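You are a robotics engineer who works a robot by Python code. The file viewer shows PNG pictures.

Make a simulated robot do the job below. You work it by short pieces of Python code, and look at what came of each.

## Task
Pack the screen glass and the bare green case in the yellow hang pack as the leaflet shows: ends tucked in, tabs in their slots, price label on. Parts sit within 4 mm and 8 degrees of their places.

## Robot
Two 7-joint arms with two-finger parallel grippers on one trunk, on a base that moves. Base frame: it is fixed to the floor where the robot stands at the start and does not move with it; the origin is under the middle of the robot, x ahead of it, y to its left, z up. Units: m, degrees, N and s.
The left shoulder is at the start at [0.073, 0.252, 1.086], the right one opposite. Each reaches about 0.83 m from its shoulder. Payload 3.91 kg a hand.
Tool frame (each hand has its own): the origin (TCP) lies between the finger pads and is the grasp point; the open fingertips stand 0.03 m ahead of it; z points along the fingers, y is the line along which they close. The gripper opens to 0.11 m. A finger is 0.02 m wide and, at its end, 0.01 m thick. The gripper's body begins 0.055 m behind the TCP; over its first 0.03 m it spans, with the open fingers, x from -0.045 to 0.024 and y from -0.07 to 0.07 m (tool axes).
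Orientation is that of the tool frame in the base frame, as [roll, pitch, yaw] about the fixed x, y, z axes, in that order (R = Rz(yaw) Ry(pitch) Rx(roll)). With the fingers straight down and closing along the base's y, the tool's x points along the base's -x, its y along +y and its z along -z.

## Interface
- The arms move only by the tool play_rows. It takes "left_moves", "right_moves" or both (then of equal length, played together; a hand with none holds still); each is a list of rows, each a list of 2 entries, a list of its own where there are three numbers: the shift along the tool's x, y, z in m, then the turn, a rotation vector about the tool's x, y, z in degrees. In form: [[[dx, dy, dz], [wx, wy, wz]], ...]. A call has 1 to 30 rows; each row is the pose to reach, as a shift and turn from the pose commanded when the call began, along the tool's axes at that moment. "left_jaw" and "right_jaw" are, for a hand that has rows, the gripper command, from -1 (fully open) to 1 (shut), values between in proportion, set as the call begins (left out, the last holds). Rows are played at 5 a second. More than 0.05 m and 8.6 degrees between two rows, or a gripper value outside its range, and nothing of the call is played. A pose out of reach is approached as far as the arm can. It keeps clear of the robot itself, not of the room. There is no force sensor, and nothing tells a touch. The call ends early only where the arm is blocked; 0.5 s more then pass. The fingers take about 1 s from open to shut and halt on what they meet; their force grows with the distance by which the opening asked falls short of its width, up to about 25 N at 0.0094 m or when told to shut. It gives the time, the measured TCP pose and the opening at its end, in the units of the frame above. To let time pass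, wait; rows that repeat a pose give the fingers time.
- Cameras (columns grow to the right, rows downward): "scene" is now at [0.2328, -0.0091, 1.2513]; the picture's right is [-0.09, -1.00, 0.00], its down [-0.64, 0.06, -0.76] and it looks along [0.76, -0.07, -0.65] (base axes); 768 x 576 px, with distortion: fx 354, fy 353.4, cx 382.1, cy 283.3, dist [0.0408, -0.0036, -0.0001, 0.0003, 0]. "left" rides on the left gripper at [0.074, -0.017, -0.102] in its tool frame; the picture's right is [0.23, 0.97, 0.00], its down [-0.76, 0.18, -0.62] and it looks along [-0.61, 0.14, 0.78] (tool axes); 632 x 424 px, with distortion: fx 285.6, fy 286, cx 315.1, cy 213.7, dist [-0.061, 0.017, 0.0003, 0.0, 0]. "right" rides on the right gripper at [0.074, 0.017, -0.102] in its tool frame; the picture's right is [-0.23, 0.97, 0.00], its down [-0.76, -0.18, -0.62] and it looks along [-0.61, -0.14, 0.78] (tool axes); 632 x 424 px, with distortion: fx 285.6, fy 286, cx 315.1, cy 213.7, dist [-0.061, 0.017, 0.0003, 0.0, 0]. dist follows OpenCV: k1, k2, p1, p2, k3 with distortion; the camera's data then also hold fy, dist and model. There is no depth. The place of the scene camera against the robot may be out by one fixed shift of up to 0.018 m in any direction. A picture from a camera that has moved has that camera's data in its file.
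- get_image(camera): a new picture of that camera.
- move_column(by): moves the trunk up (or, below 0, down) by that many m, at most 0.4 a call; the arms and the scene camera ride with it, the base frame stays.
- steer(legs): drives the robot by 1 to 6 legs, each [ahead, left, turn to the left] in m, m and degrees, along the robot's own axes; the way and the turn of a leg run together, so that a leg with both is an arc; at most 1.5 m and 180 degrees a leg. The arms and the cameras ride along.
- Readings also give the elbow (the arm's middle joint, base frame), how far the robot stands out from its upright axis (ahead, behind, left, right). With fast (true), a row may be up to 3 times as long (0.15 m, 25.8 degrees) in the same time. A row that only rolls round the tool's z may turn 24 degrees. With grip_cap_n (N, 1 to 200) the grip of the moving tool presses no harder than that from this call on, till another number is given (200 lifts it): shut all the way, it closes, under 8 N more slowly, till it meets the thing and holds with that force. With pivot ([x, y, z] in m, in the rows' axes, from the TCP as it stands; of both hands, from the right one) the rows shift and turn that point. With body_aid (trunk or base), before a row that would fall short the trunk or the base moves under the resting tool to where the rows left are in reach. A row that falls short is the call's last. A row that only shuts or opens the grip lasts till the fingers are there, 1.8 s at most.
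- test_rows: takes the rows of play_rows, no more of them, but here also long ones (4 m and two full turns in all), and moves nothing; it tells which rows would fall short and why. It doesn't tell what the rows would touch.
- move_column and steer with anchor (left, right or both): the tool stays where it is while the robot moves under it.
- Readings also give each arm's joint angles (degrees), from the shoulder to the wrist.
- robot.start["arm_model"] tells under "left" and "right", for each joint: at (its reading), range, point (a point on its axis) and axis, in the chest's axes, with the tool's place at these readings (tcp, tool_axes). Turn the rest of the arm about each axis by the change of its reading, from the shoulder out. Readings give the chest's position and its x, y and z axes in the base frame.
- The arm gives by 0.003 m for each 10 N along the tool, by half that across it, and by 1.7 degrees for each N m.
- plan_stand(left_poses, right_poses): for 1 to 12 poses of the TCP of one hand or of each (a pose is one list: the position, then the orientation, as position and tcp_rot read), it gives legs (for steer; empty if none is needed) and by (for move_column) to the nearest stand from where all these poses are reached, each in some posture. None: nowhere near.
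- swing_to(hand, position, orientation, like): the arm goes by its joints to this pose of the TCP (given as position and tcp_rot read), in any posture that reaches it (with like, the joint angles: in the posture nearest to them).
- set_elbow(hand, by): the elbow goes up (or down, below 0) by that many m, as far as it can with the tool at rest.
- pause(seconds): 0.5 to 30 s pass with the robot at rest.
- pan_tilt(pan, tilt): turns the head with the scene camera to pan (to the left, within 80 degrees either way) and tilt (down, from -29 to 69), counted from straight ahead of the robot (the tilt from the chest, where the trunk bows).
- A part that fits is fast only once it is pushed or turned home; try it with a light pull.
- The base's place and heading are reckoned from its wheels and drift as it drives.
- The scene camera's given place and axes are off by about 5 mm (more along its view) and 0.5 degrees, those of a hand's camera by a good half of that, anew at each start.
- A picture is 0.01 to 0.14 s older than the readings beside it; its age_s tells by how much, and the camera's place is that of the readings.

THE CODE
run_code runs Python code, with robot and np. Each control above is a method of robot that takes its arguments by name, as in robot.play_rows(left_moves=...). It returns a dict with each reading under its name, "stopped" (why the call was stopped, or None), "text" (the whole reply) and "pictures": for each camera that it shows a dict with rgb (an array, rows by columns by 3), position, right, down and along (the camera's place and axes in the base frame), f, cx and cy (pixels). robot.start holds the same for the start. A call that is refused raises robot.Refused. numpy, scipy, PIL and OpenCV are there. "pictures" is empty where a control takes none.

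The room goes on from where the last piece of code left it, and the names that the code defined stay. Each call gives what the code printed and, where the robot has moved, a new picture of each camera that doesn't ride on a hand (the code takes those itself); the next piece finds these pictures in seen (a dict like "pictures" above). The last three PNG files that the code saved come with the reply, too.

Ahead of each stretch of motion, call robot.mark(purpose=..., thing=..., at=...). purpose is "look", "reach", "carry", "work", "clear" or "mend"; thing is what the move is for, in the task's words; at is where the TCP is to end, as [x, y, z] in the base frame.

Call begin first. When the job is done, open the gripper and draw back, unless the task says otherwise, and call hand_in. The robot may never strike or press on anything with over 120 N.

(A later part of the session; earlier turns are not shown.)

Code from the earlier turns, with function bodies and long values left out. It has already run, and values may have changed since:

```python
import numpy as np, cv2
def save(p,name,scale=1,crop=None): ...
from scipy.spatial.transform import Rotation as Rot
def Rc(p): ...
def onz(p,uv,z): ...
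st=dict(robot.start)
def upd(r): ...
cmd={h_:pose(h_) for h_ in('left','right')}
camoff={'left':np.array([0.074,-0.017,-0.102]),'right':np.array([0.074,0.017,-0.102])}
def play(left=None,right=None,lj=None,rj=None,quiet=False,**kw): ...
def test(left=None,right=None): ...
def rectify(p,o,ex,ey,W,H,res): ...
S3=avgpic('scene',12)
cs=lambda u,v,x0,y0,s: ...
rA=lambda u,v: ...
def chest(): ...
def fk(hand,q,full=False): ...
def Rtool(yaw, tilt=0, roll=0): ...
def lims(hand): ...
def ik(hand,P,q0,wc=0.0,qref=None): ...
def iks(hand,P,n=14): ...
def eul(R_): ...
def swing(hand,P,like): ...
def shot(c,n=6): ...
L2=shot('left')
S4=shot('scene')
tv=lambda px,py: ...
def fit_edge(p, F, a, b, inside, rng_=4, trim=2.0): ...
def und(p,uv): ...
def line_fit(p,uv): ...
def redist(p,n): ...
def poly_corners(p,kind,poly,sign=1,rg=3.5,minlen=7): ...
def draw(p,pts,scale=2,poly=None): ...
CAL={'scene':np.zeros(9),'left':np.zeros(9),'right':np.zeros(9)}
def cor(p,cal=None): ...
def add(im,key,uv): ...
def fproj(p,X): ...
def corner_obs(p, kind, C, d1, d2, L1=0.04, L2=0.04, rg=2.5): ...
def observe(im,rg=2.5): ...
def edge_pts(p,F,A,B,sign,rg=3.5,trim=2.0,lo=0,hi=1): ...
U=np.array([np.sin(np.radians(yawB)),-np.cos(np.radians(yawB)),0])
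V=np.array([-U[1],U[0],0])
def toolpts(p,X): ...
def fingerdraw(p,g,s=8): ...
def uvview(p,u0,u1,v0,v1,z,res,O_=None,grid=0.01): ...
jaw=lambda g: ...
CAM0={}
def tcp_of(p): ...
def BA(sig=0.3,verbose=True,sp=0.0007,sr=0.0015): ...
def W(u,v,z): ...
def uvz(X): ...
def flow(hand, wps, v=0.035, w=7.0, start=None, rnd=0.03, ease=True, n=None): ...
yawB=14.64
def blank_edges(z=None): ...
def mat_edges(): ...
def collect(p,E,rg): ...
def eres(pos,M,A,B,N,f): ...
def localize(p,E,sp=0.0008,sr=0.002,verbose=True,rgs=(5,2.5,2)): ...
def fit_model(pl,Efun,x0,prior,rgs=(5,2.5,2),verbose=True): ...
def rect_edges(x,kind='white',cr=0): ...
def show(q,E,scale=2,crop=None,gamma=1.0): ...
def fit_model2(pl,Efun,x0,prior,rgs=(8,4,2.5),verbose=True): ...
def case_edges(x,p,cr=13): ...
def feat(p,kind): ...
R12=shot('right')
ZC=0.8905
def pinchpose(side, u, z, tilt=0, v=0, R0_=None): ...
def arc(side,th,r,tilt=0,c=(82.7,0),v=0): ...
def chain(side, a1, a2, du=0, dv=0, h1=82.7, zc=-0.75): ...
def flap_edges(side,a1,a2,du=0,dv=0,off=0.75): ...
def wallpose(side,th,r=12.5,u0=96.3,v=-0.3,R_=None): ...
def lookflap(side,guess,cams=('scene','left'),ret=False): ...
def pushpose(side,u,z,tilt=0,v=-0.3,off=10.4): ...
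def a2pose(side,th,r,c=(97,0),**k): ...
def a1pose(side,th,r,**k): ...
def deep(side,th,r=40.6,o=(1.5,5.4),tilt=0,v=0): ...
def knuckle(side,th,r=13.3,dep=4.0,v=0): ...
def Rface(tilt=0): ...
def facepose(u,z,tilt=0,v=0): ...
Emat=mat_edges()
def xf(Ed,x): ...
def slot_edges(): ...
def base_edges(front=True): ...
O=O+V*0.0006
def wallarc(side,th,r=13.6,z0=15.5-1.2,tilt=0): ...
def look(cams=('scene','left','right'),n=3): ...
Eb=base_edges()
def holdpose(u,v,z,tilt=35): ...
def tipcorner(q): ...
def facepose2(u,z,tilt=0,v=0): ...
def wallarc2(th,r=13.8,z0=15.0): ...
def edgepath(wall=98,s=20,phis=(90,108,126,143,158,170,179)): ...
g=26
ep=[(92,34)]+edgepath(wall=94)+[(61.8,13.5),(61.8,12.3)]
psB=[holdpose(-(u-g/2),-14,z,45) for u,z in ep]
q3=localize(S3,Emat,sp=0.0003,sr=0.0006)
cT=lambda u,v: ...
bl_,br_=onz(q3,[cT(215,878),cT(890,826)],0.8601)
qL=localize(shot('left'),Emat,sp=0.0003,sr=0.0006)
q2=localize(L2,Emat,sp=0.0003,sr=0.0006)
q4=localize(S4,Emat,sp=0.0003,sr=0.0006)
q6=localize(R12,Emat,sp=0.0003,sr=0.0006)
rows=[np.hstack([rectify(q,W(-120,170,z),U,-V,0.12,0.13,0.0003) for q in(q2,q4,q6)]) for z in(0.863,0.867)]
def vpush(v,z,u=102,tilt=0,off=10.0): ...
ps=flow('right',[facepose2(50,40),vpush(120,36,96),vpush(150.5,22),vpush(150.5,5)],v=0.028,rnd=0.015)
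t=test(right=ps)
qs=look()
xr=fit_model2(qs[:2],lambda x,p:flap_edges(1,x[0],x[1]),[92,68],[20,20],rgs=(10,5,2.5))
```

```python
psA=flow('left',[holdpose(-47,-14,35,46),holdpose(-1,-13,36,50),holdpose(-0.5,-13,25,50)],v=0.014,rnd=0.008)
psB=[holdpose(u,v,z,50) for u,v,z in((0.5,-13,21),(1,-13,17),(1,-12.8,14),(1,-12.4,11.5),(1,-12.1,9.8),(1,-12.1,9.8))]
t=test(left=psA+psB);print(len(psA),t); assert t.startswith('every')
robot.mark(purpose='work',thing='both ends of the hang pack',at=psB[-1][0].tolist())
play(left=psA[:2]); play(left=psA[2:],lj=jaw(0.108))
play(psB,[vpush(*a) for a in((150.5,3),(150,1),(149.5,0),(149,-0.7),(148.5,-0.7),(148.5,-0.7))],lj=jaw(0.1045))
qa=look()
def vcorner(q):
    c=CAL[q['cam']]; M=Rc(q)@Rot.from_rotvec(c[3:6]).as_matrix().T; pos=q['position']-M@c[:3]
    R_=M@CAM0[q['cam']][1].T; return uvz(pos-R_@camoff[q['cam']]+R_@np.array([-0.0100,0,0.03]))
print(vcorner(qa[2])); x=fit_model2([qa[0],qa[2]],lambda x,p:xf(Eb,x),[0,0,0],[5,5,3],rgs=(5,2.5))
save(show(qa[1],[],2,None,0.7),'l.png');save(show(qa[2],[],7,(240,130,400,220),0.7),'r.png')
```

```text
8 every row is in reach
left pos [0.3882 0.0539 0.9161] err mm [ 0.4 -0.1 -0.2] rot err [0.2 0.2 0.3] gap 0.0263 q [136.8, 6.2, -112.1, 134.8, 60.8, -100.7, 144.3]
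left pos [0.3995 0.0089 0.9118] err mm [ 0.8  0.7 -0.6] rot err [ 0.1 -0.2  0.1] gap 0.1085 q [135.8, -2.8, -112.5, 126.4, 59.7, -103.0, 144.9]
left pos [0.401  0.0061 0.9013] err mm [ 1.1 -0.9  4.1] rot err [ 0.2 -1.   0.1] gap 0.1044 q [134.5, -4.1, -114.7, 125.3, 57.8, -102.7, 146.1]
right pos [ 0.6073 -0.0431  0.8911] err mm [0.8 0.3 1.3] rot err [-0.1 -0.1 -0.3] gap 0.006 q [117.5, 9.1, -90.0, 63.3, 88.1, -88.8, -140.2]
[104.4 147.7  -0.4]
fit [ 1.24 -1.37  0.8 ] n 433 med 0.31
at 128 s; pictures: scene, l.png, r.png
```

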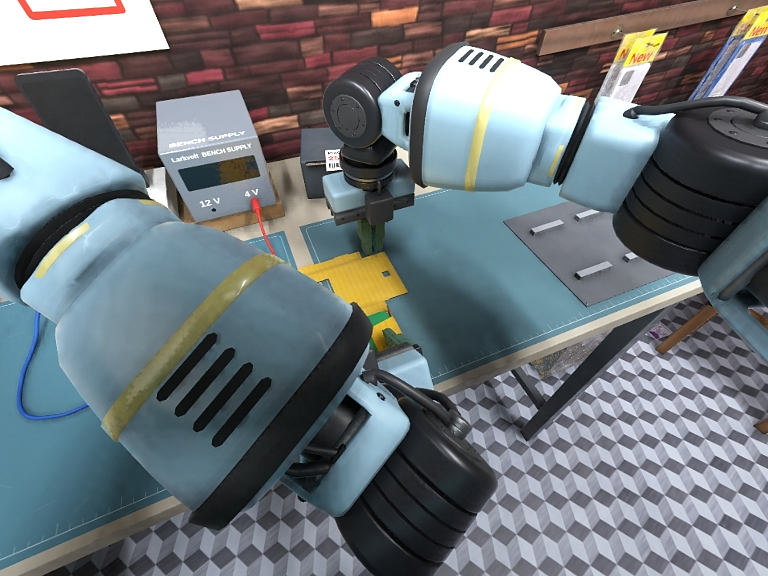

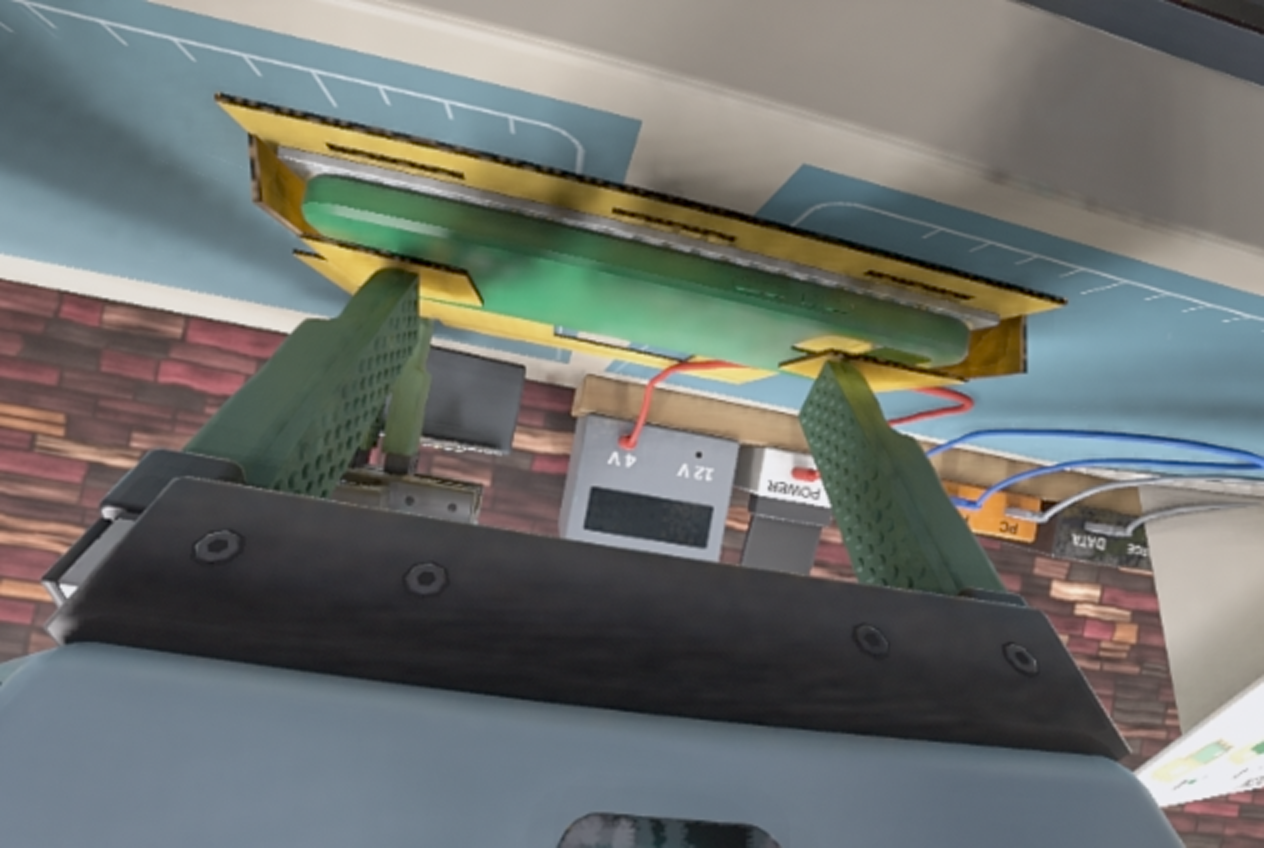

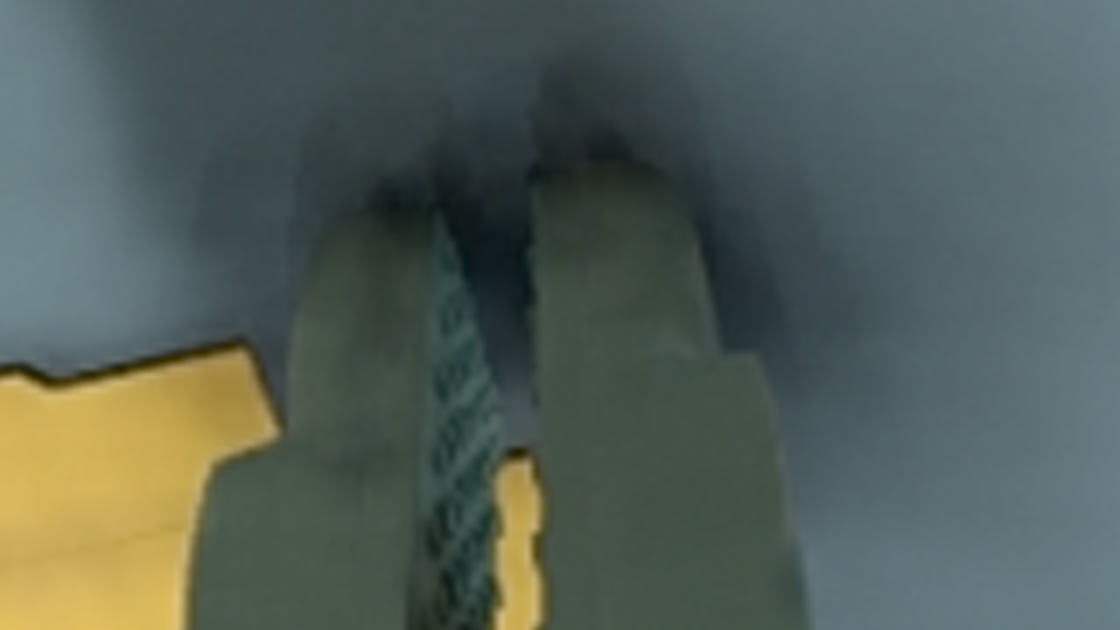

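```python
def bpose(th,r): return vpush(59.5+r*np.cos(np.radians(th)),r*np.sin(np.radians(th)))
robot.mark(purpose='work',thing='front panel of the hang pack',at=bpose(42,84)[0].tolist())
play(right=[vpush(146.3,-0.7),vpush(144.3,-0.7)]+[bpose(t,84.8) for t in(0,1.2,3.5,7,11,15)])
qs=look()
save(show(qs[1],[],2,None,0.7),'l.png');save(show(qs[2],[],2,None,0.8),'r.png')
```

```text
right pos [ 0.5989 -0.0456  0.9129] err mm [-0.8 -0.4  0.5] rot err [-0.1 -0.1 -0.3] gap 0.0061 q [119.1, 10.6, -88.7, 66.6, 88.9, -90.9, -138.4]
at 130 s; pictures: scene, l.png, r.png
```

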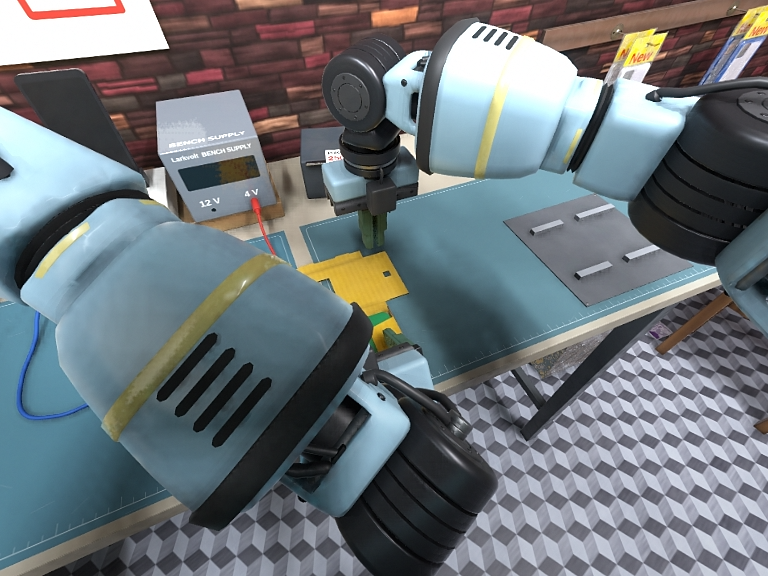

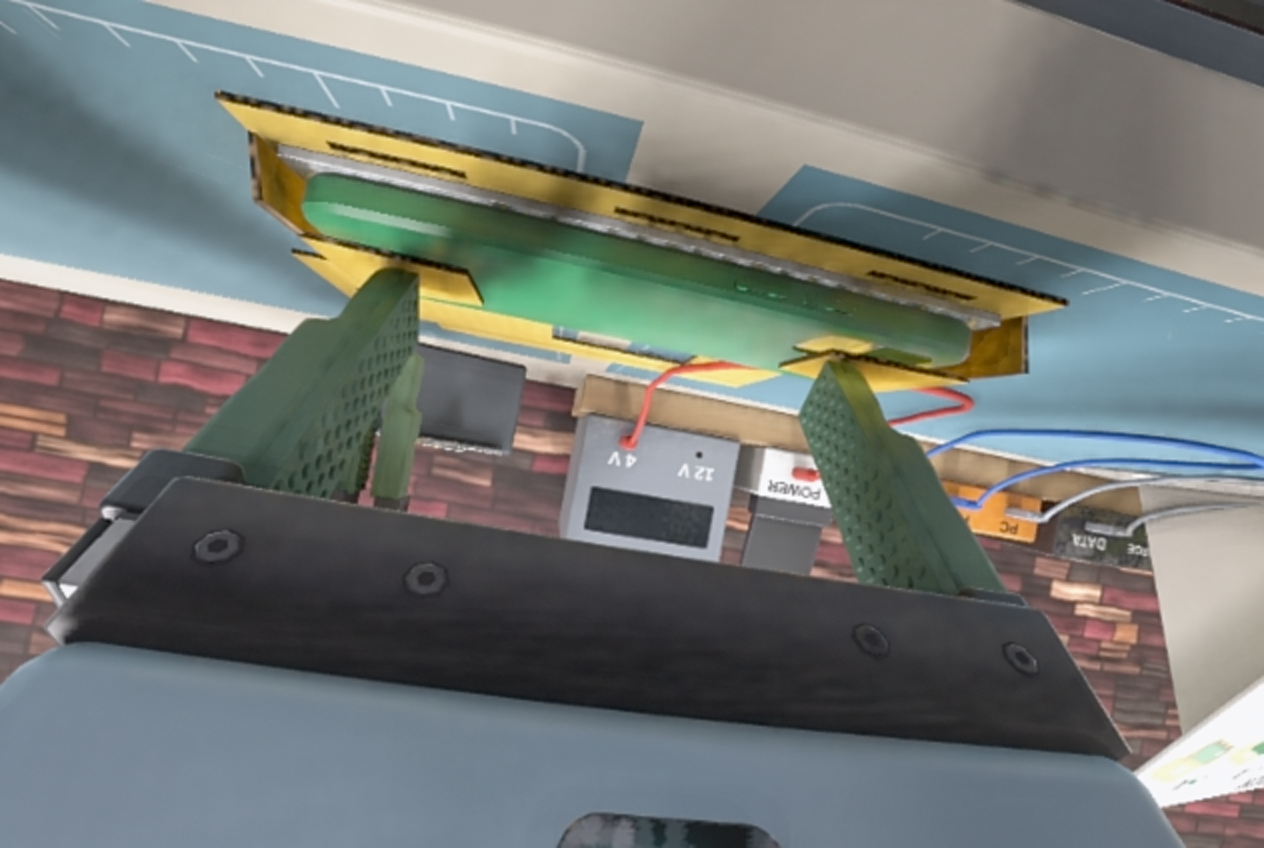

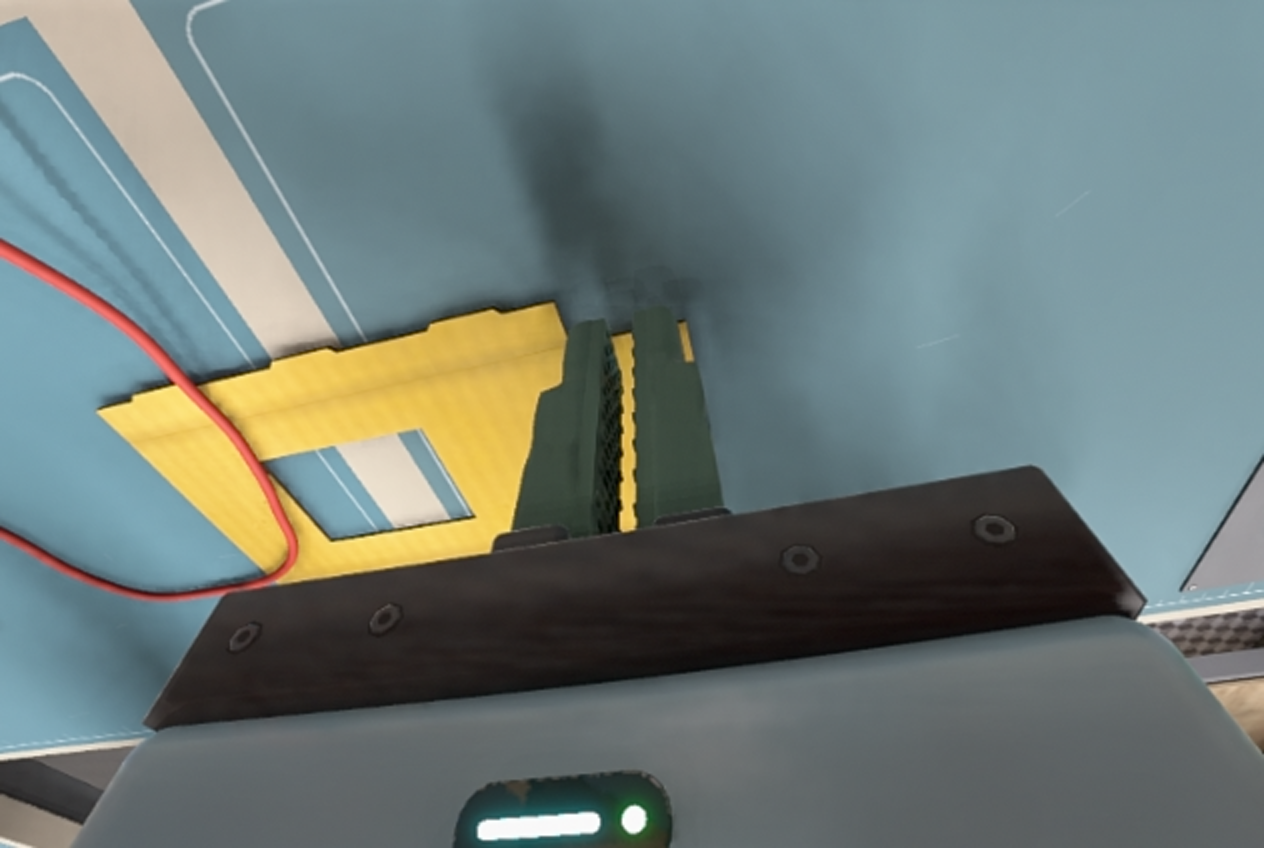

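```python
def lidf(A,B,C,x=(0,0,0)):
    hs=[42.8,59.4,145.4]; ang=np.radians(np.cumsum([A,B,C])); c_,s_=np.cos(np.radians(x[2])),np.sin(np.radians(x[2]))
    def f(u,s,off=0.75,link=None):
        if link is None: link=0 if s<=hs[1] else 1 if s<=hs[2] else 2
        p=np.array([hs[0],-0.75])
        for i in range(link): p=p+(hs[i+1]-hs[i])*np.array([np.cos(ang[i]),np.sin(ang[i])])
        a=ang[link]; p=p+(s-hs[link])*np.array([np.cos(a),np.sin(a)])+off*np.array([-np.sin(a),np.cos(a)])
        return W(x[0]+c_*u-s_*p[0],x[1]+s_*u+c_*p[0],O[2]+p[1]/1000)
    return f
def lid_edges(A,B,C=0,x=(0,0,0),off=0.75,sg=1):
    f=lidf(A,B,C,x); out=[]
    def add(pts,link,s=1):
        P=[f(u,v,off,link) for u,v in pts]; out.extend([(a,b,'yellow',s*sg) for a,b in zip(P,P[1:])])
    add([(83,59.4),(119,59.4),(119,145.5),(83,145.5)],1); add([(-83,145.4),(-83,59.4)],1)
    add([(-41.7,78.5),(24.2,78.5),(24.2,126.5),(-41.7,126.5),(-41.7,78.5)],1,-1)
    add([(83,145.5),(83,160),(67,160)],2); add([(43,160),(12,160)],2); add([(-12,160),(-43,160)],2); add([(-67,160),(-83,160),(-83,145.5)],2)
    return out
for nm,q in(('before',qa),('after',qs)):
    print(nm); x=fit_model2([q[0],q[2]],lambda x,p:lid_edges(0,x[0],0,x[1:]),[0,0,0,0],[5,5,5,3],rgs=(5,2.5))
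a=rectify(qa[0],W(-100,170,0.8617),U,-V,0.25,0.2,0.0004);b=rectify(qs[0],W(-100,170,0.8617),U,-V,0.25,0.2,0.0004)
c=rectify(qa[2],W(-100,230,0.8617),U,-V,0.25,0.2,0.0004);d=rectify(qs[2],W(-100,230,0.8617),U,-V,0.25,0.2,0.0004)
save(np.vstack([np.hstack([a,b]),np.hstack([c,d])]),'t.png')
save(np.vstack([show(q[1],[],5,(90,30,400,210),0.7) for q in(qa,qs)]),'l.png')
```

```text
before
fit [0.61 0.26 0.07 0.04] n 606 med 0.19
after
fit [ 1.92  0.33 -0.69 -0.34] n 742 med 0.26
at 130 s; pictures: t.png, l.png
```

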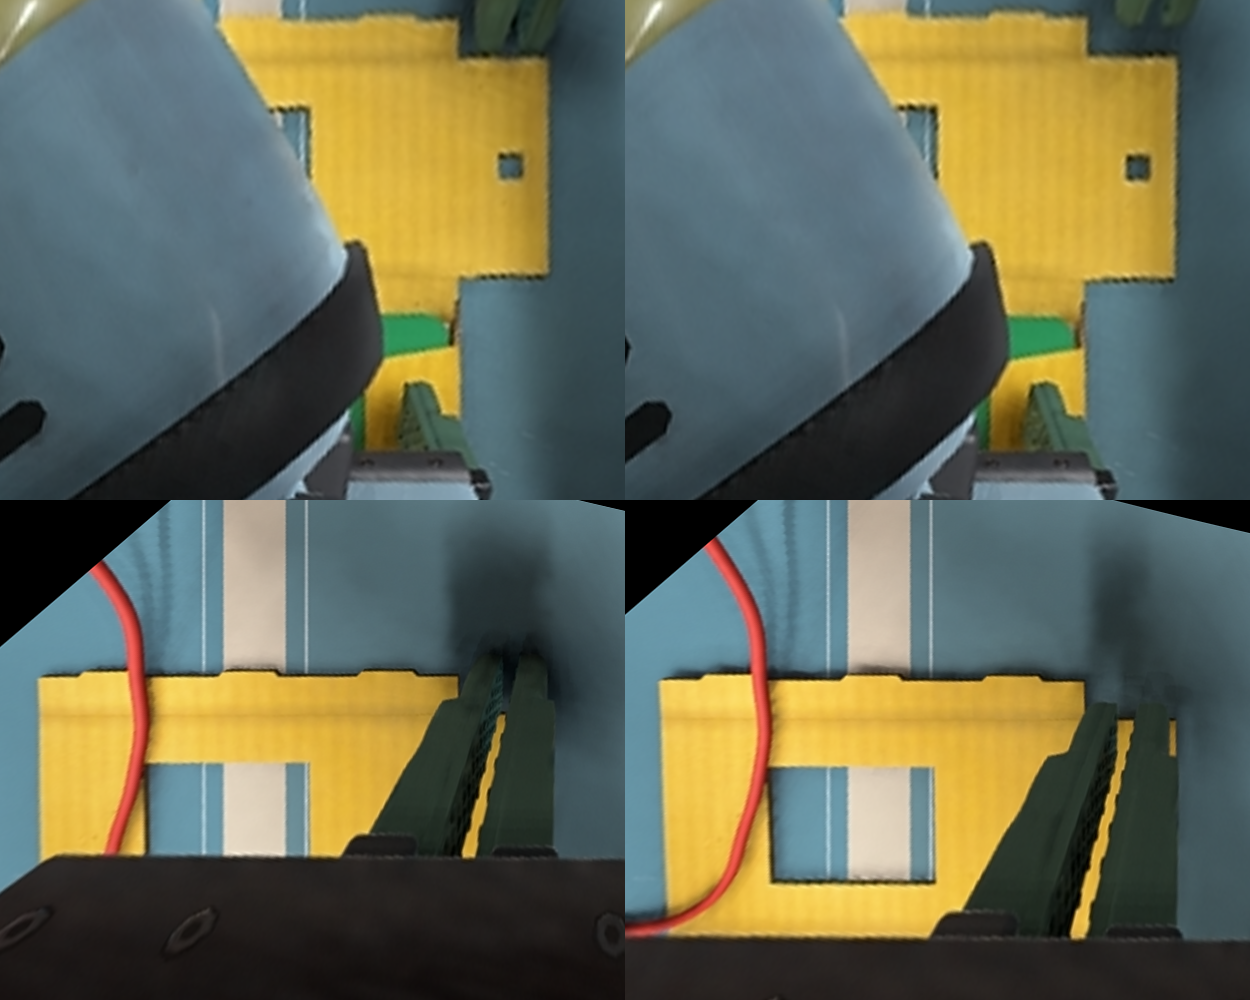

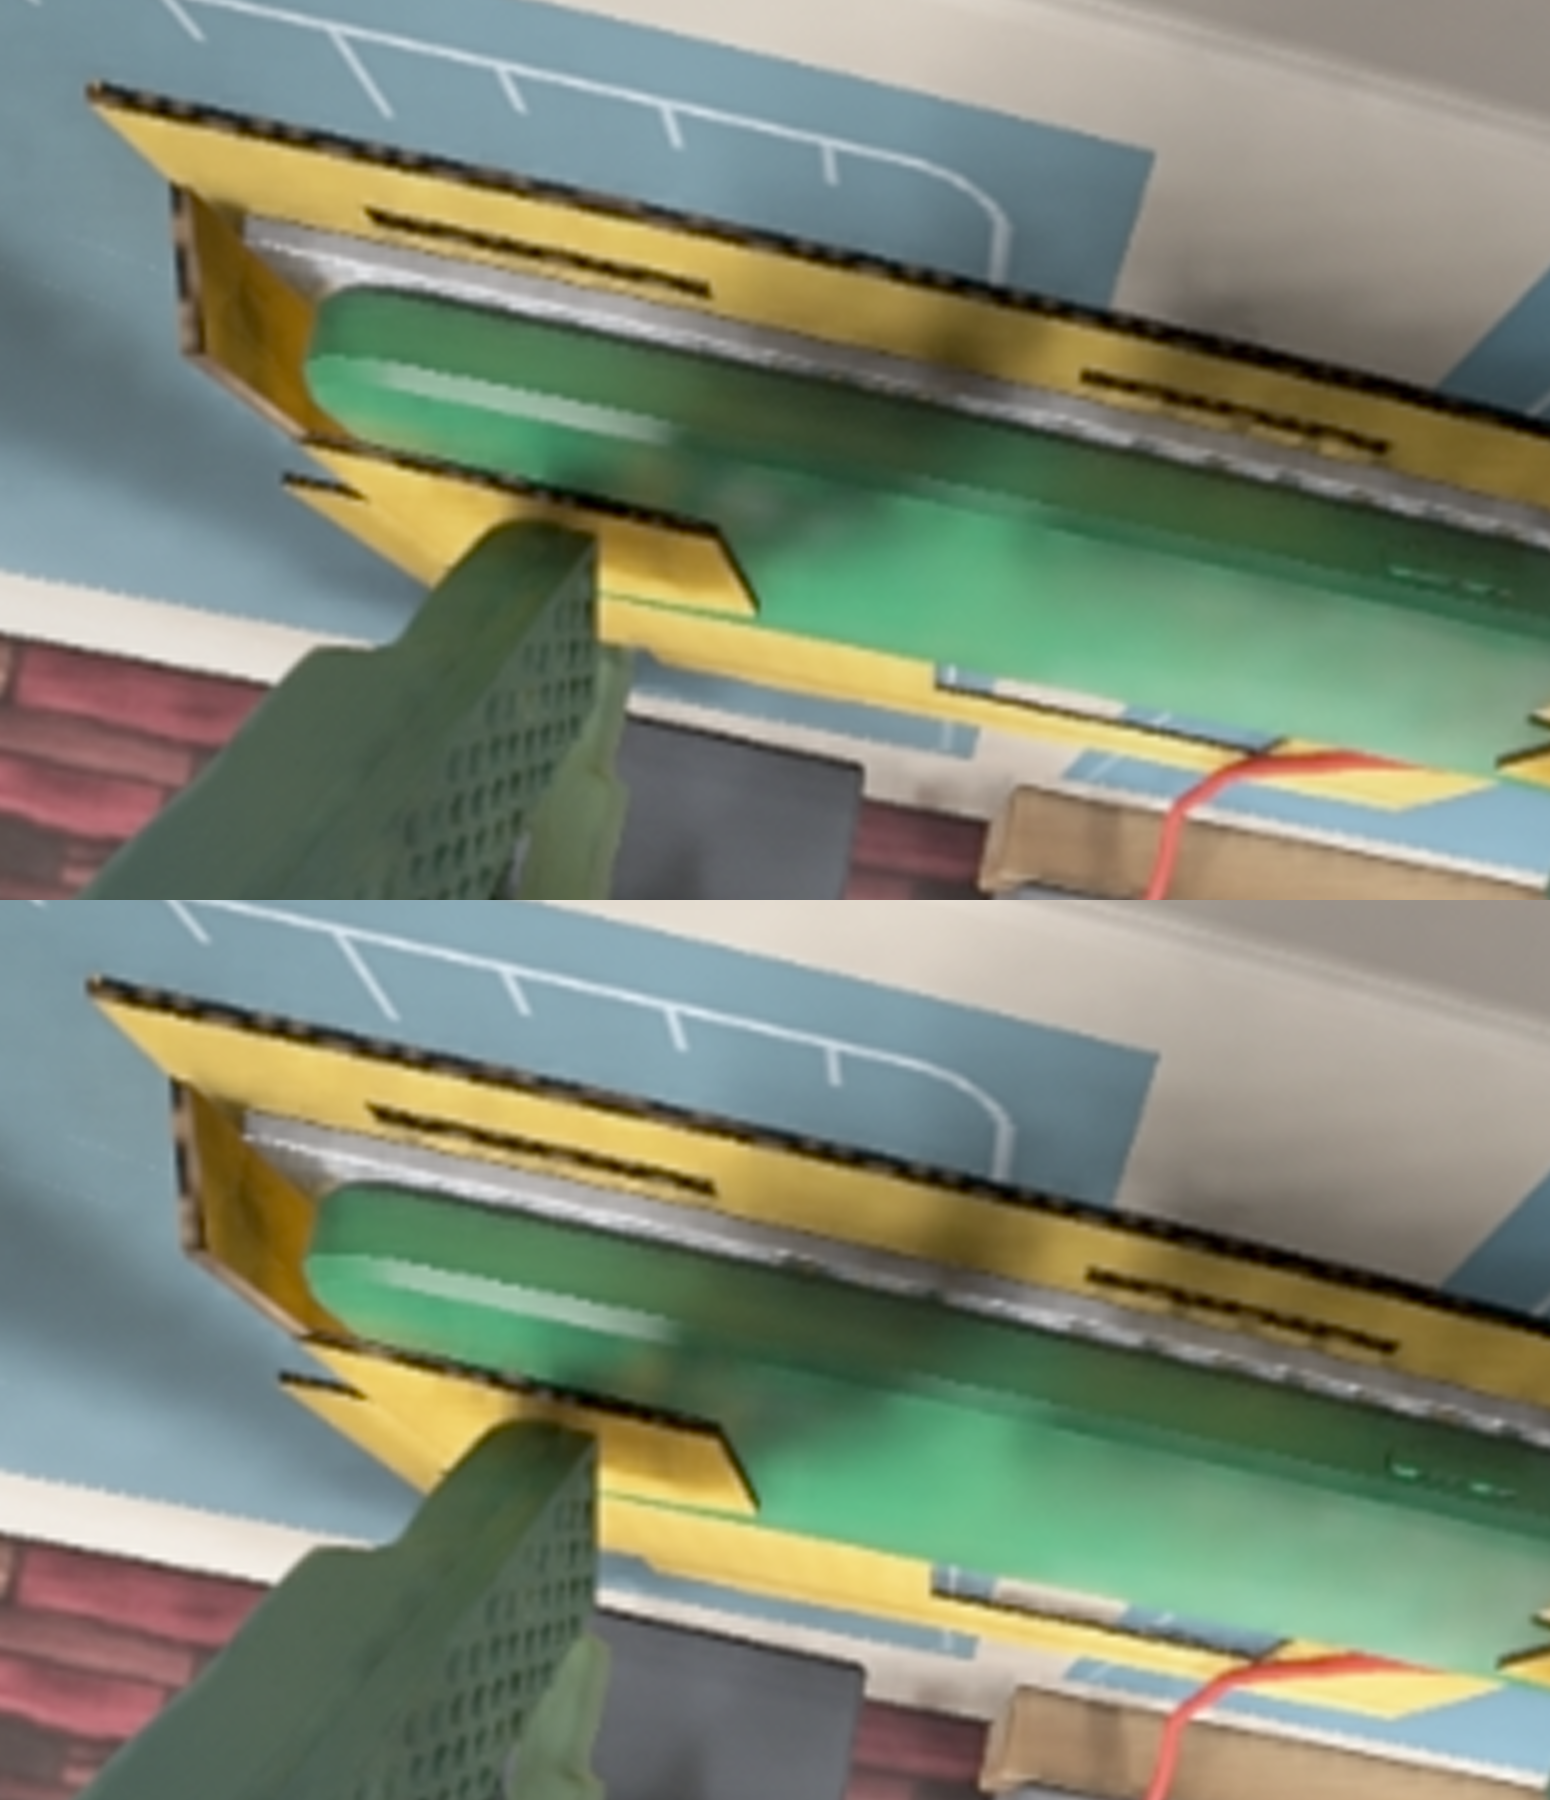

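```python
def reframe(x):
    global O,U,V,yawB
    O=O+(U*x[0]+V*x[1])/1000; yawB+=x[2]
    U=np.array([np.sin(np.radians(yawB)),-np.cos(np.radians(yawB)),0]);V=np.array([-U[1],U[0],0])
reframe((0.3,-0.65,-0.33)); Eb=base_edges()
ps=flow('right',[vpush(166,22,85),vpush(168,12,56),vpush(167.5,0.3,55)],v=0.014,rnd=0.008)
t=test(right=ps);print(len(ps),t); assert t.startswith('every')
robot.mark(purpose='mend',thing='front panel of the hang pack',at=vpush(161,0,55)[0].tolist())
play(right=ps)
qs=look()
x=fit_model2([qs[0],qs[2]],lambda x,p:lid_edges(0,x[0],0,x[1:]),[1.5,0,0,0],[5,5,5,3],rgs=(5,2.5))
print(vcorner(qs[2]))
save(show(qs[2],[],7,(220,120,400,220),0.7),'r.png')
save(uvview({**qs[2],'cam':'none'} if CAL.setdefault('none',np.zeros(9)) is not None else 0,-0.09,0.09,0.12,0.18,0.8617+0.003,0.00015),'t.png')
```

```text
7 every row is in reach
right pos [0.6129 0.005  0.8911] err mm [ 0.5 -0.3  0.3] rot err [-0.2 -0.  -0.3] gap 0.0061 q [118.4, -0.1, -90.9, 52.8, 89.3, -88.6, -141.1]
fit [ 1.98 -0.43  0.18 -0.29] n 552 med 0.26
[ 57.3 166.1   0.3]
at 132 s; pictures: scene, r.png, t.png
```

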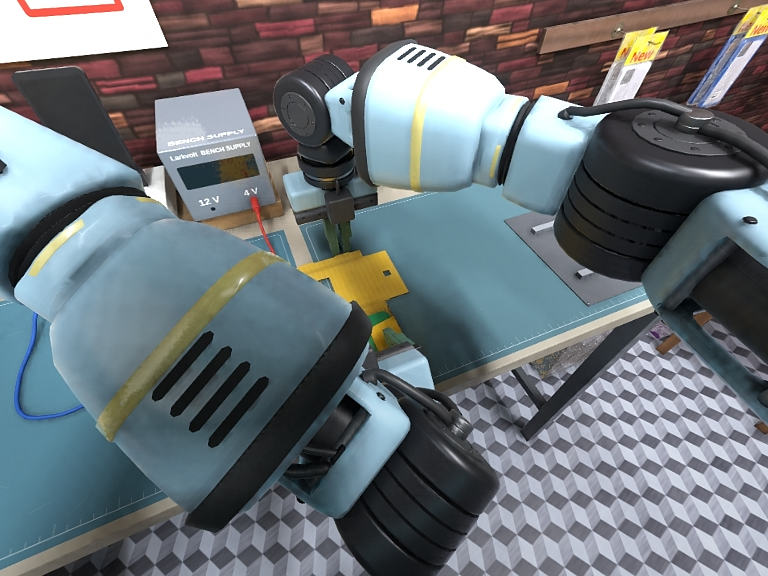

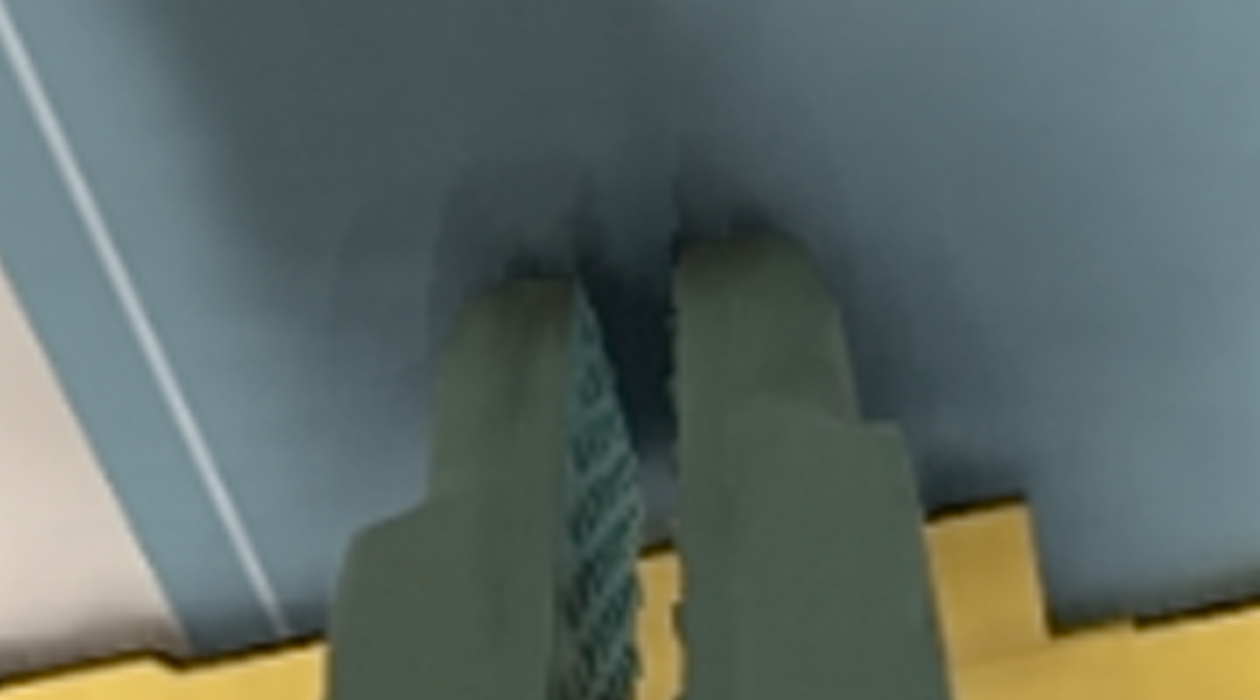

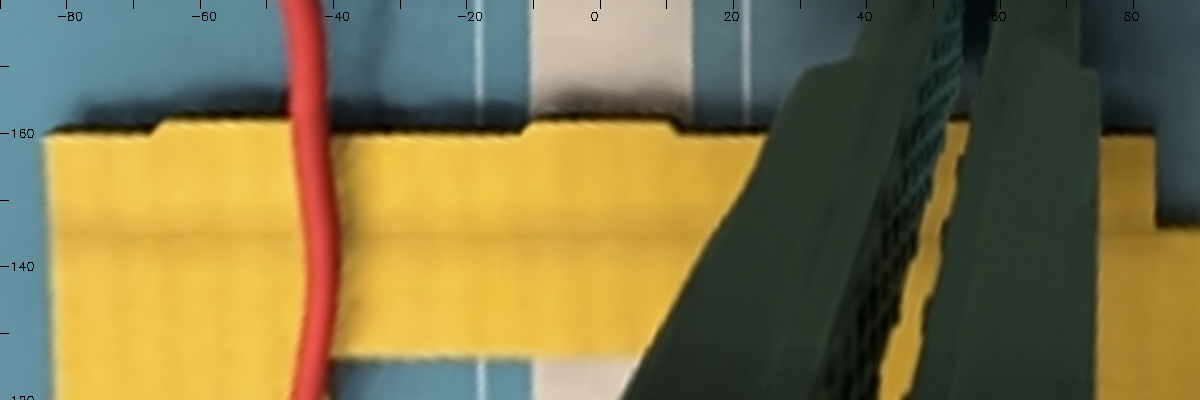

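```python
import inspect
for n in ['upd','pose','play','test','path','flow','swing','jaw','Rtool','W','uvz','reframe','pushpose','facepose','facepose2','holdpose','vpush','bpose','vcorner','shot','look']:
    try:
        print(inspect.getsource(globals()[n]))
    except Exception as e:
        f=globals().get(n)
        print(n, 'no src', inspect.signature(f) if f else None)
print(cmd)
print({k:v for k,v in st.items() if k not in('pictures','text')})
```

```text
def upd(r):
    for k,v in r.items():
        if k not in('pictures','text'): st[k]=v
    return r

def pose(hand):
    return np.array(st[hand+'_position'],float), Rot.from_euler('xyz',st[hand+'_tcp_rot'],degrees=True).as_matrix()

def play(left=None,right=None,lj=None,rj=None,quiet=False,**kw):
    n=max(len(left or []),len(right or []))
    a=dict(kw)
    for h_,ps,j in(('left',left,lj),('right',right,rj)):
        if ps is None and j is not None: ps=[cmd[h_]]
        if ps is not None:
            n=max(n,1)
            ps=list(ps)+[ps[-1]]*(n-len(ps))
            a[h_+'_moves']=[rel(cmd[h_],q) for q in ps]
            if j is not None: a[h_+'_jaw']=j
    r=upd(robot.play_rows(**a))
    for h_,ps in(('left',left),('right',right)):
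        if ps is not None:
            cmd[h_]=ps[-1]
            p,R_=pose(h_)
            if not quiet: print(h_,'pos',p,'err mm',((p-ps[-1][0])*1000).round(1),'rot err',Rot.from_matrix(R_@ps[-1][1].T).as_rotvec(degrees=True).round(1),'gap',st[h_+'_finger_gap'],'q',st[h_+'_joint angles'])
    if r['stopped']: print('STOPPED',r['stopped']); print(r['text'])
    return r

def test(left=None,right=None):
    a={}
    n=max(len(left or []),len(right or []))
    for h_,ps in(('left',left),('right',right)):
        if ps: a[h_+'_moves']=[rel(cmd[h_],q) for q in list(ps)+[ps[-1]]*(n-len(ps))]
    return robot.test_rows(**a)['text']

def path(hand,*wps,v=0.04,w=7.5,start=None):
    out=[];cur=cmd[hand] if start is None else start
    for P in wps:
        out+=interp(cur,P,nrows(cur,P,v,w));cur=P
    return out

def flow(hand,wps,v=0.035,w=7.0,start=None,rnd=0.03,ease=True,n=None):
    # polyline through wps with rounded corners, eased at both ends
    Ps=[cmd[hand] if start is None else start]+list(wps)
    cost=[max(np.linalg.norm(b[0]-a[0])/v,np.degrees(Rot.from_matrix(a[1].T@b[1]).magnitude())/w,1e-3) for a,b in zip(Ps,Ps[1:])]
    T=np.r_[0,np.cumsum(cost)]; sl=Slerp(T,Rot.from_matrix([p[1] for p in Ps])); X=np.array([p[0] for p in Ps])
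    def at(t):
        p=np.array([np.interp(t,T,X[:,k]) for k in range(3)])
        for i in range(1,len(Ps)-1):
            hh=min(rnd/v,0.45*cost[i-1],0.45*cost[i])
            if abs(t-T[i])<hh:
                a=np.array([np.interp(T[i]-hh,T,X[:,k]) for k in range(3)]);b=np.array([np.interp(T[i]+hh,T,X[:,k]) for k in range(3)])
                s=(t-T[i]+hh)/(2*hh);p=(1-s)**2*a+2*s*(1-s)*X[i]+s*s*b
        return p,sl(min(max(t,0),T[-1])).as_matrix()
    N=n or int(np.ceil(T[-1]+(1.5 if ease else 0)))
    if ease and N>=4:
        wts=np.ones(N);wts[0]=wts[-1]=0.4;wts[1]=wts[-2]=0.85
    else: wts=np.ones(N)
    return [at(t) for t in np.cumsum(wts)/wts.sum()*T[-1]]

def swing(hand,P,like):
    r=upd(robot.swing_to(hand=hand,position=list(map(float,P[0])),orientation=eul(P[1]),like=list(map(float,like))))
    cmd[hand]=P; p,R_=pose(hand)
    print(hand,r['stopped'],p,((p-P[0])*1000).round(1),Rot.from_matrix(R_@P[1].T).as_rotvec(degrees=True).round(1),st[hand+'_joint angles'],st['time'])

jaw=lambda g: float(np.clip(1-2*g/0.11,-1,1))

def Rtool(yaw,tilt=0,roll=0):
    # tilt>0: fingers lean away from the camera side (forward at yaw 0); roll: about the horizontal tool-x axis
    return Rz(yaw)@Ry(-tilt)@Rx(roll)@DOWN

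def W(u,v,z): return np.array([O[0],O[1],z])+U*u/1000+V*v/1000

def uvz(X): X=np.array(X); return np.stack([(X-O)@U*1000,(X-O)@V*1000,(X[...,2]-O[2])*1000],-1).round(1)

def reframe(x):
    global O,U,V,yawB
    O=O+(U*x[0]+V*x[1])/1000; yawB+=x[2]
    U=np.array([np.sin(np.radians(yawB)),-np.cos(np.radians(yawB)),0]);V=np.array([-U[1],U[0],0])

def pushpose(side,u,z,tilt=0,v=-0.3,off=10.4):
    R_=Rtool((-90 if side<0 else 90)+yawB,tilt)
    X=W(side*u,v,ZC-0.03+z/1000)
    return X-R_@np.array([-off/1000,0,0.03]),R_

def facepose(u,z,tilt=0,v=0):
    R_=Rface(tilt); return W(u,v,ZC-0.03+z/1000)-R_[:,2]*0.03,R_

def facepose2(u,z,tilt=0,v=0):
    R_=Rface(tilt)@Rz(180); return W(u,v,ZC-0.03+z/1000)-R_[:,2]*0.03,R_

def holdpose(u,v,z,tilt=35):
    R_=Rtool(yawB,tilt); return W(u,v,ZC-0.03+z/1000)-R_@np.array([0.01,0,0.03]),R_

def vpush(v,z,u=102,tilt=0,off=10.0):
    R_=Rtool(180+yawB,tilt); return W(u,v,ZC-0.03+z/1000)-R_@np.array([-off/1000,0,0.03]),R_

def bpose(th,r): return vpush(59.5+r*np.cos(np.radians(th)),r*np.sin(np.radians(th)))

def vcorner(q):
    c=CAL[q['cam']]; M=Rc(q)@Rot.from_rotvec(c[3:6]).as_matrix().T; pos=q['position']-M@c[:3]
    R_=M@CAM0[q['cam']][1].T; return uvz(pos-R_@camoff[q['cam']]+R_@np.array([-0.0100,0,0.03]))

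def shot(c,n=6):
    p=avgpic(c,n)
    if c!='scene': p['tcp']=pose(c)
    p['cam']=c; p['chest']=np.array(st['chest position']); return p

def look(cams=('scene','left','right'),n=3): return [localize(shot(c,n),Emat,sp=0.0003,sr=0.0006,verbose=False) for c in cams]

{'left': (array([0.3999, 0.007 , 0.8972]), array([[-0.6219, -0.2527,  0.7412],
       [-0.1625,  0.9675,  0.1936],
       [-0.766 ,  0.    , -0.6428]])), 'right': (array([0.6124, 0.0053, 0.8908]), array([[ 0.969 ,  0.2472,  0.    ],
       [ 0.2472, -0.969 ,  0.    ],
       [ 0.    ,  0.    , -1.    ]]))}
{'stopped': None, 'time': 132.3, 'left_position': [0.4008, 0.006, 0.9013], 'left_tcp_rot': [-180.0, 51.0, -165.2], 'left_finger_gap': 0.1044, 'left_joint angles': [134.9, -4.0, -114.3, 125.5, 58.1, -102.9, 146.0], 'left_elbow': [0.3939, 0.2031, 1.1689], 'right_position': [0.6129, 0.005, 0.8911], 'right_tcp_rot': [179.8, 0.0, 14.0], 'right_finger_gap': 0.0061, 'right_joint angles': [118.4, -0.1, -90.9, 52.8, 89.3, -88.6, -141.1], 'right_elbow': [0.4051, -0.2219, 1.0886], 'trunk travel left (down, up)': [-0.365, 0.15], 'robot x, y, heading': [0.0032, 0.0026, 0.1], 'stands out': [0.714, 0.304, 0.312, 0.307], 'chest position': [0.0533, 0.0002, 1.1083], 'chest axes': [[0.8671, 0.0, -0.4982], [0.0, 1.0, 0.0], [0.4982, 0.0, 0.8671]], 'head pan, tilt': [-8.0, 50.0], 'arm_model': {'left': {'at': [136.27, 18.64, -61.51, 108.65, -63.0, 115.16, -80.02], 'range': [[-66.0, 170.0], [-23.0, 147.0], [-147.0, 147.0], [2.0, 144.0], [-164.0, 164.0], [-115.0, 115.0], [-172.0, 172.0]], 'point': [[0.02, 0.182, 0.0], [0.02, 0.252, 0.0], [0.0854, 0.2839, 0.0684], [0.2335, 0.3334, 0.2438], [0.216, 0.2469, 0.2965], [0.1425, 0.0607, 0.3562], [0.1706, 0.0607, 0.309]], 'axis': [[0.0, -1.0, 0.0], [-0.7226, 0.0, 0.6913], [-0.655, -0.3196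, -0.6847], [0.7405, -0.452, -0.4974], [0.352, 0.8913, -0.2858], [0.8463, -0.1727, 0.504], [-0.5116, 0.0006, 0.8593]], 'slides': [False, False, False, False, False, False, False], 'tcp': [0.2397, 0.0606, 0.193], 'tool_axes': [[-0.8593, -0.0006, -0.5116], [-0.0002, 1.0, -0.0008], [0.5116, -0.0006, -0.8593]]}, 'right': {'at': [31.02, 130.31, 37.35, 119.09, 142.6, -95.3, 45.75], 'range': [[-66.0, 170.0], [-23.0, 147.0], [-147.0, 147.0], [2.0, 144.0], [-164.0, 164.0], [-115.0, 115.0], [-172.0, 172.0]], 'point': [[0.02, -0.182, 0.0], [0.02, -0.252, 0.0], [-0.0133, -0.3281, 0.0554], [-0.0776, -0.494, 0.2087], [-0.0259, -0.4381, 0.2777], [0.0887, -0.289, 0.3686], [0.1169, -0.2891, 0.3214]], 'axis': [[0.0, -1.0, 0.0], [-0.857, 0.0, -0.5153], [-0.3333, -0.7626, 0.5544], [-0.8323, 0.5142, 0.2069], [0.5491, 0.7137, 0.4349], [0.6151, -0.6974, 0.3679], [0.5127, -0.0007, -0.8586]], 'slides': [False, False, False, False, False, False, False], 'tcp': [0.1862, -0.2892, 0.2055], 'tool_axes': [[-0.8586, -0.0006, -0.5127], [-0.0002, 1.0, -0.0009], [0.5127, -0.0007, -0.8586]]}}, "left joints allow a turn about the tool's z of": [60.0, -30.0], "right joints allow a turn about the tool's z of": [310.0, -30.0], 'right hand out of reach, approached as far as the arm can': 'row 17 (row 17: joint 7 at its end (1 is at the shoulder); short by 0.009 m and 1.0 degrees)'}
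at 132 s; pictures: none, as the robot has not moved
```

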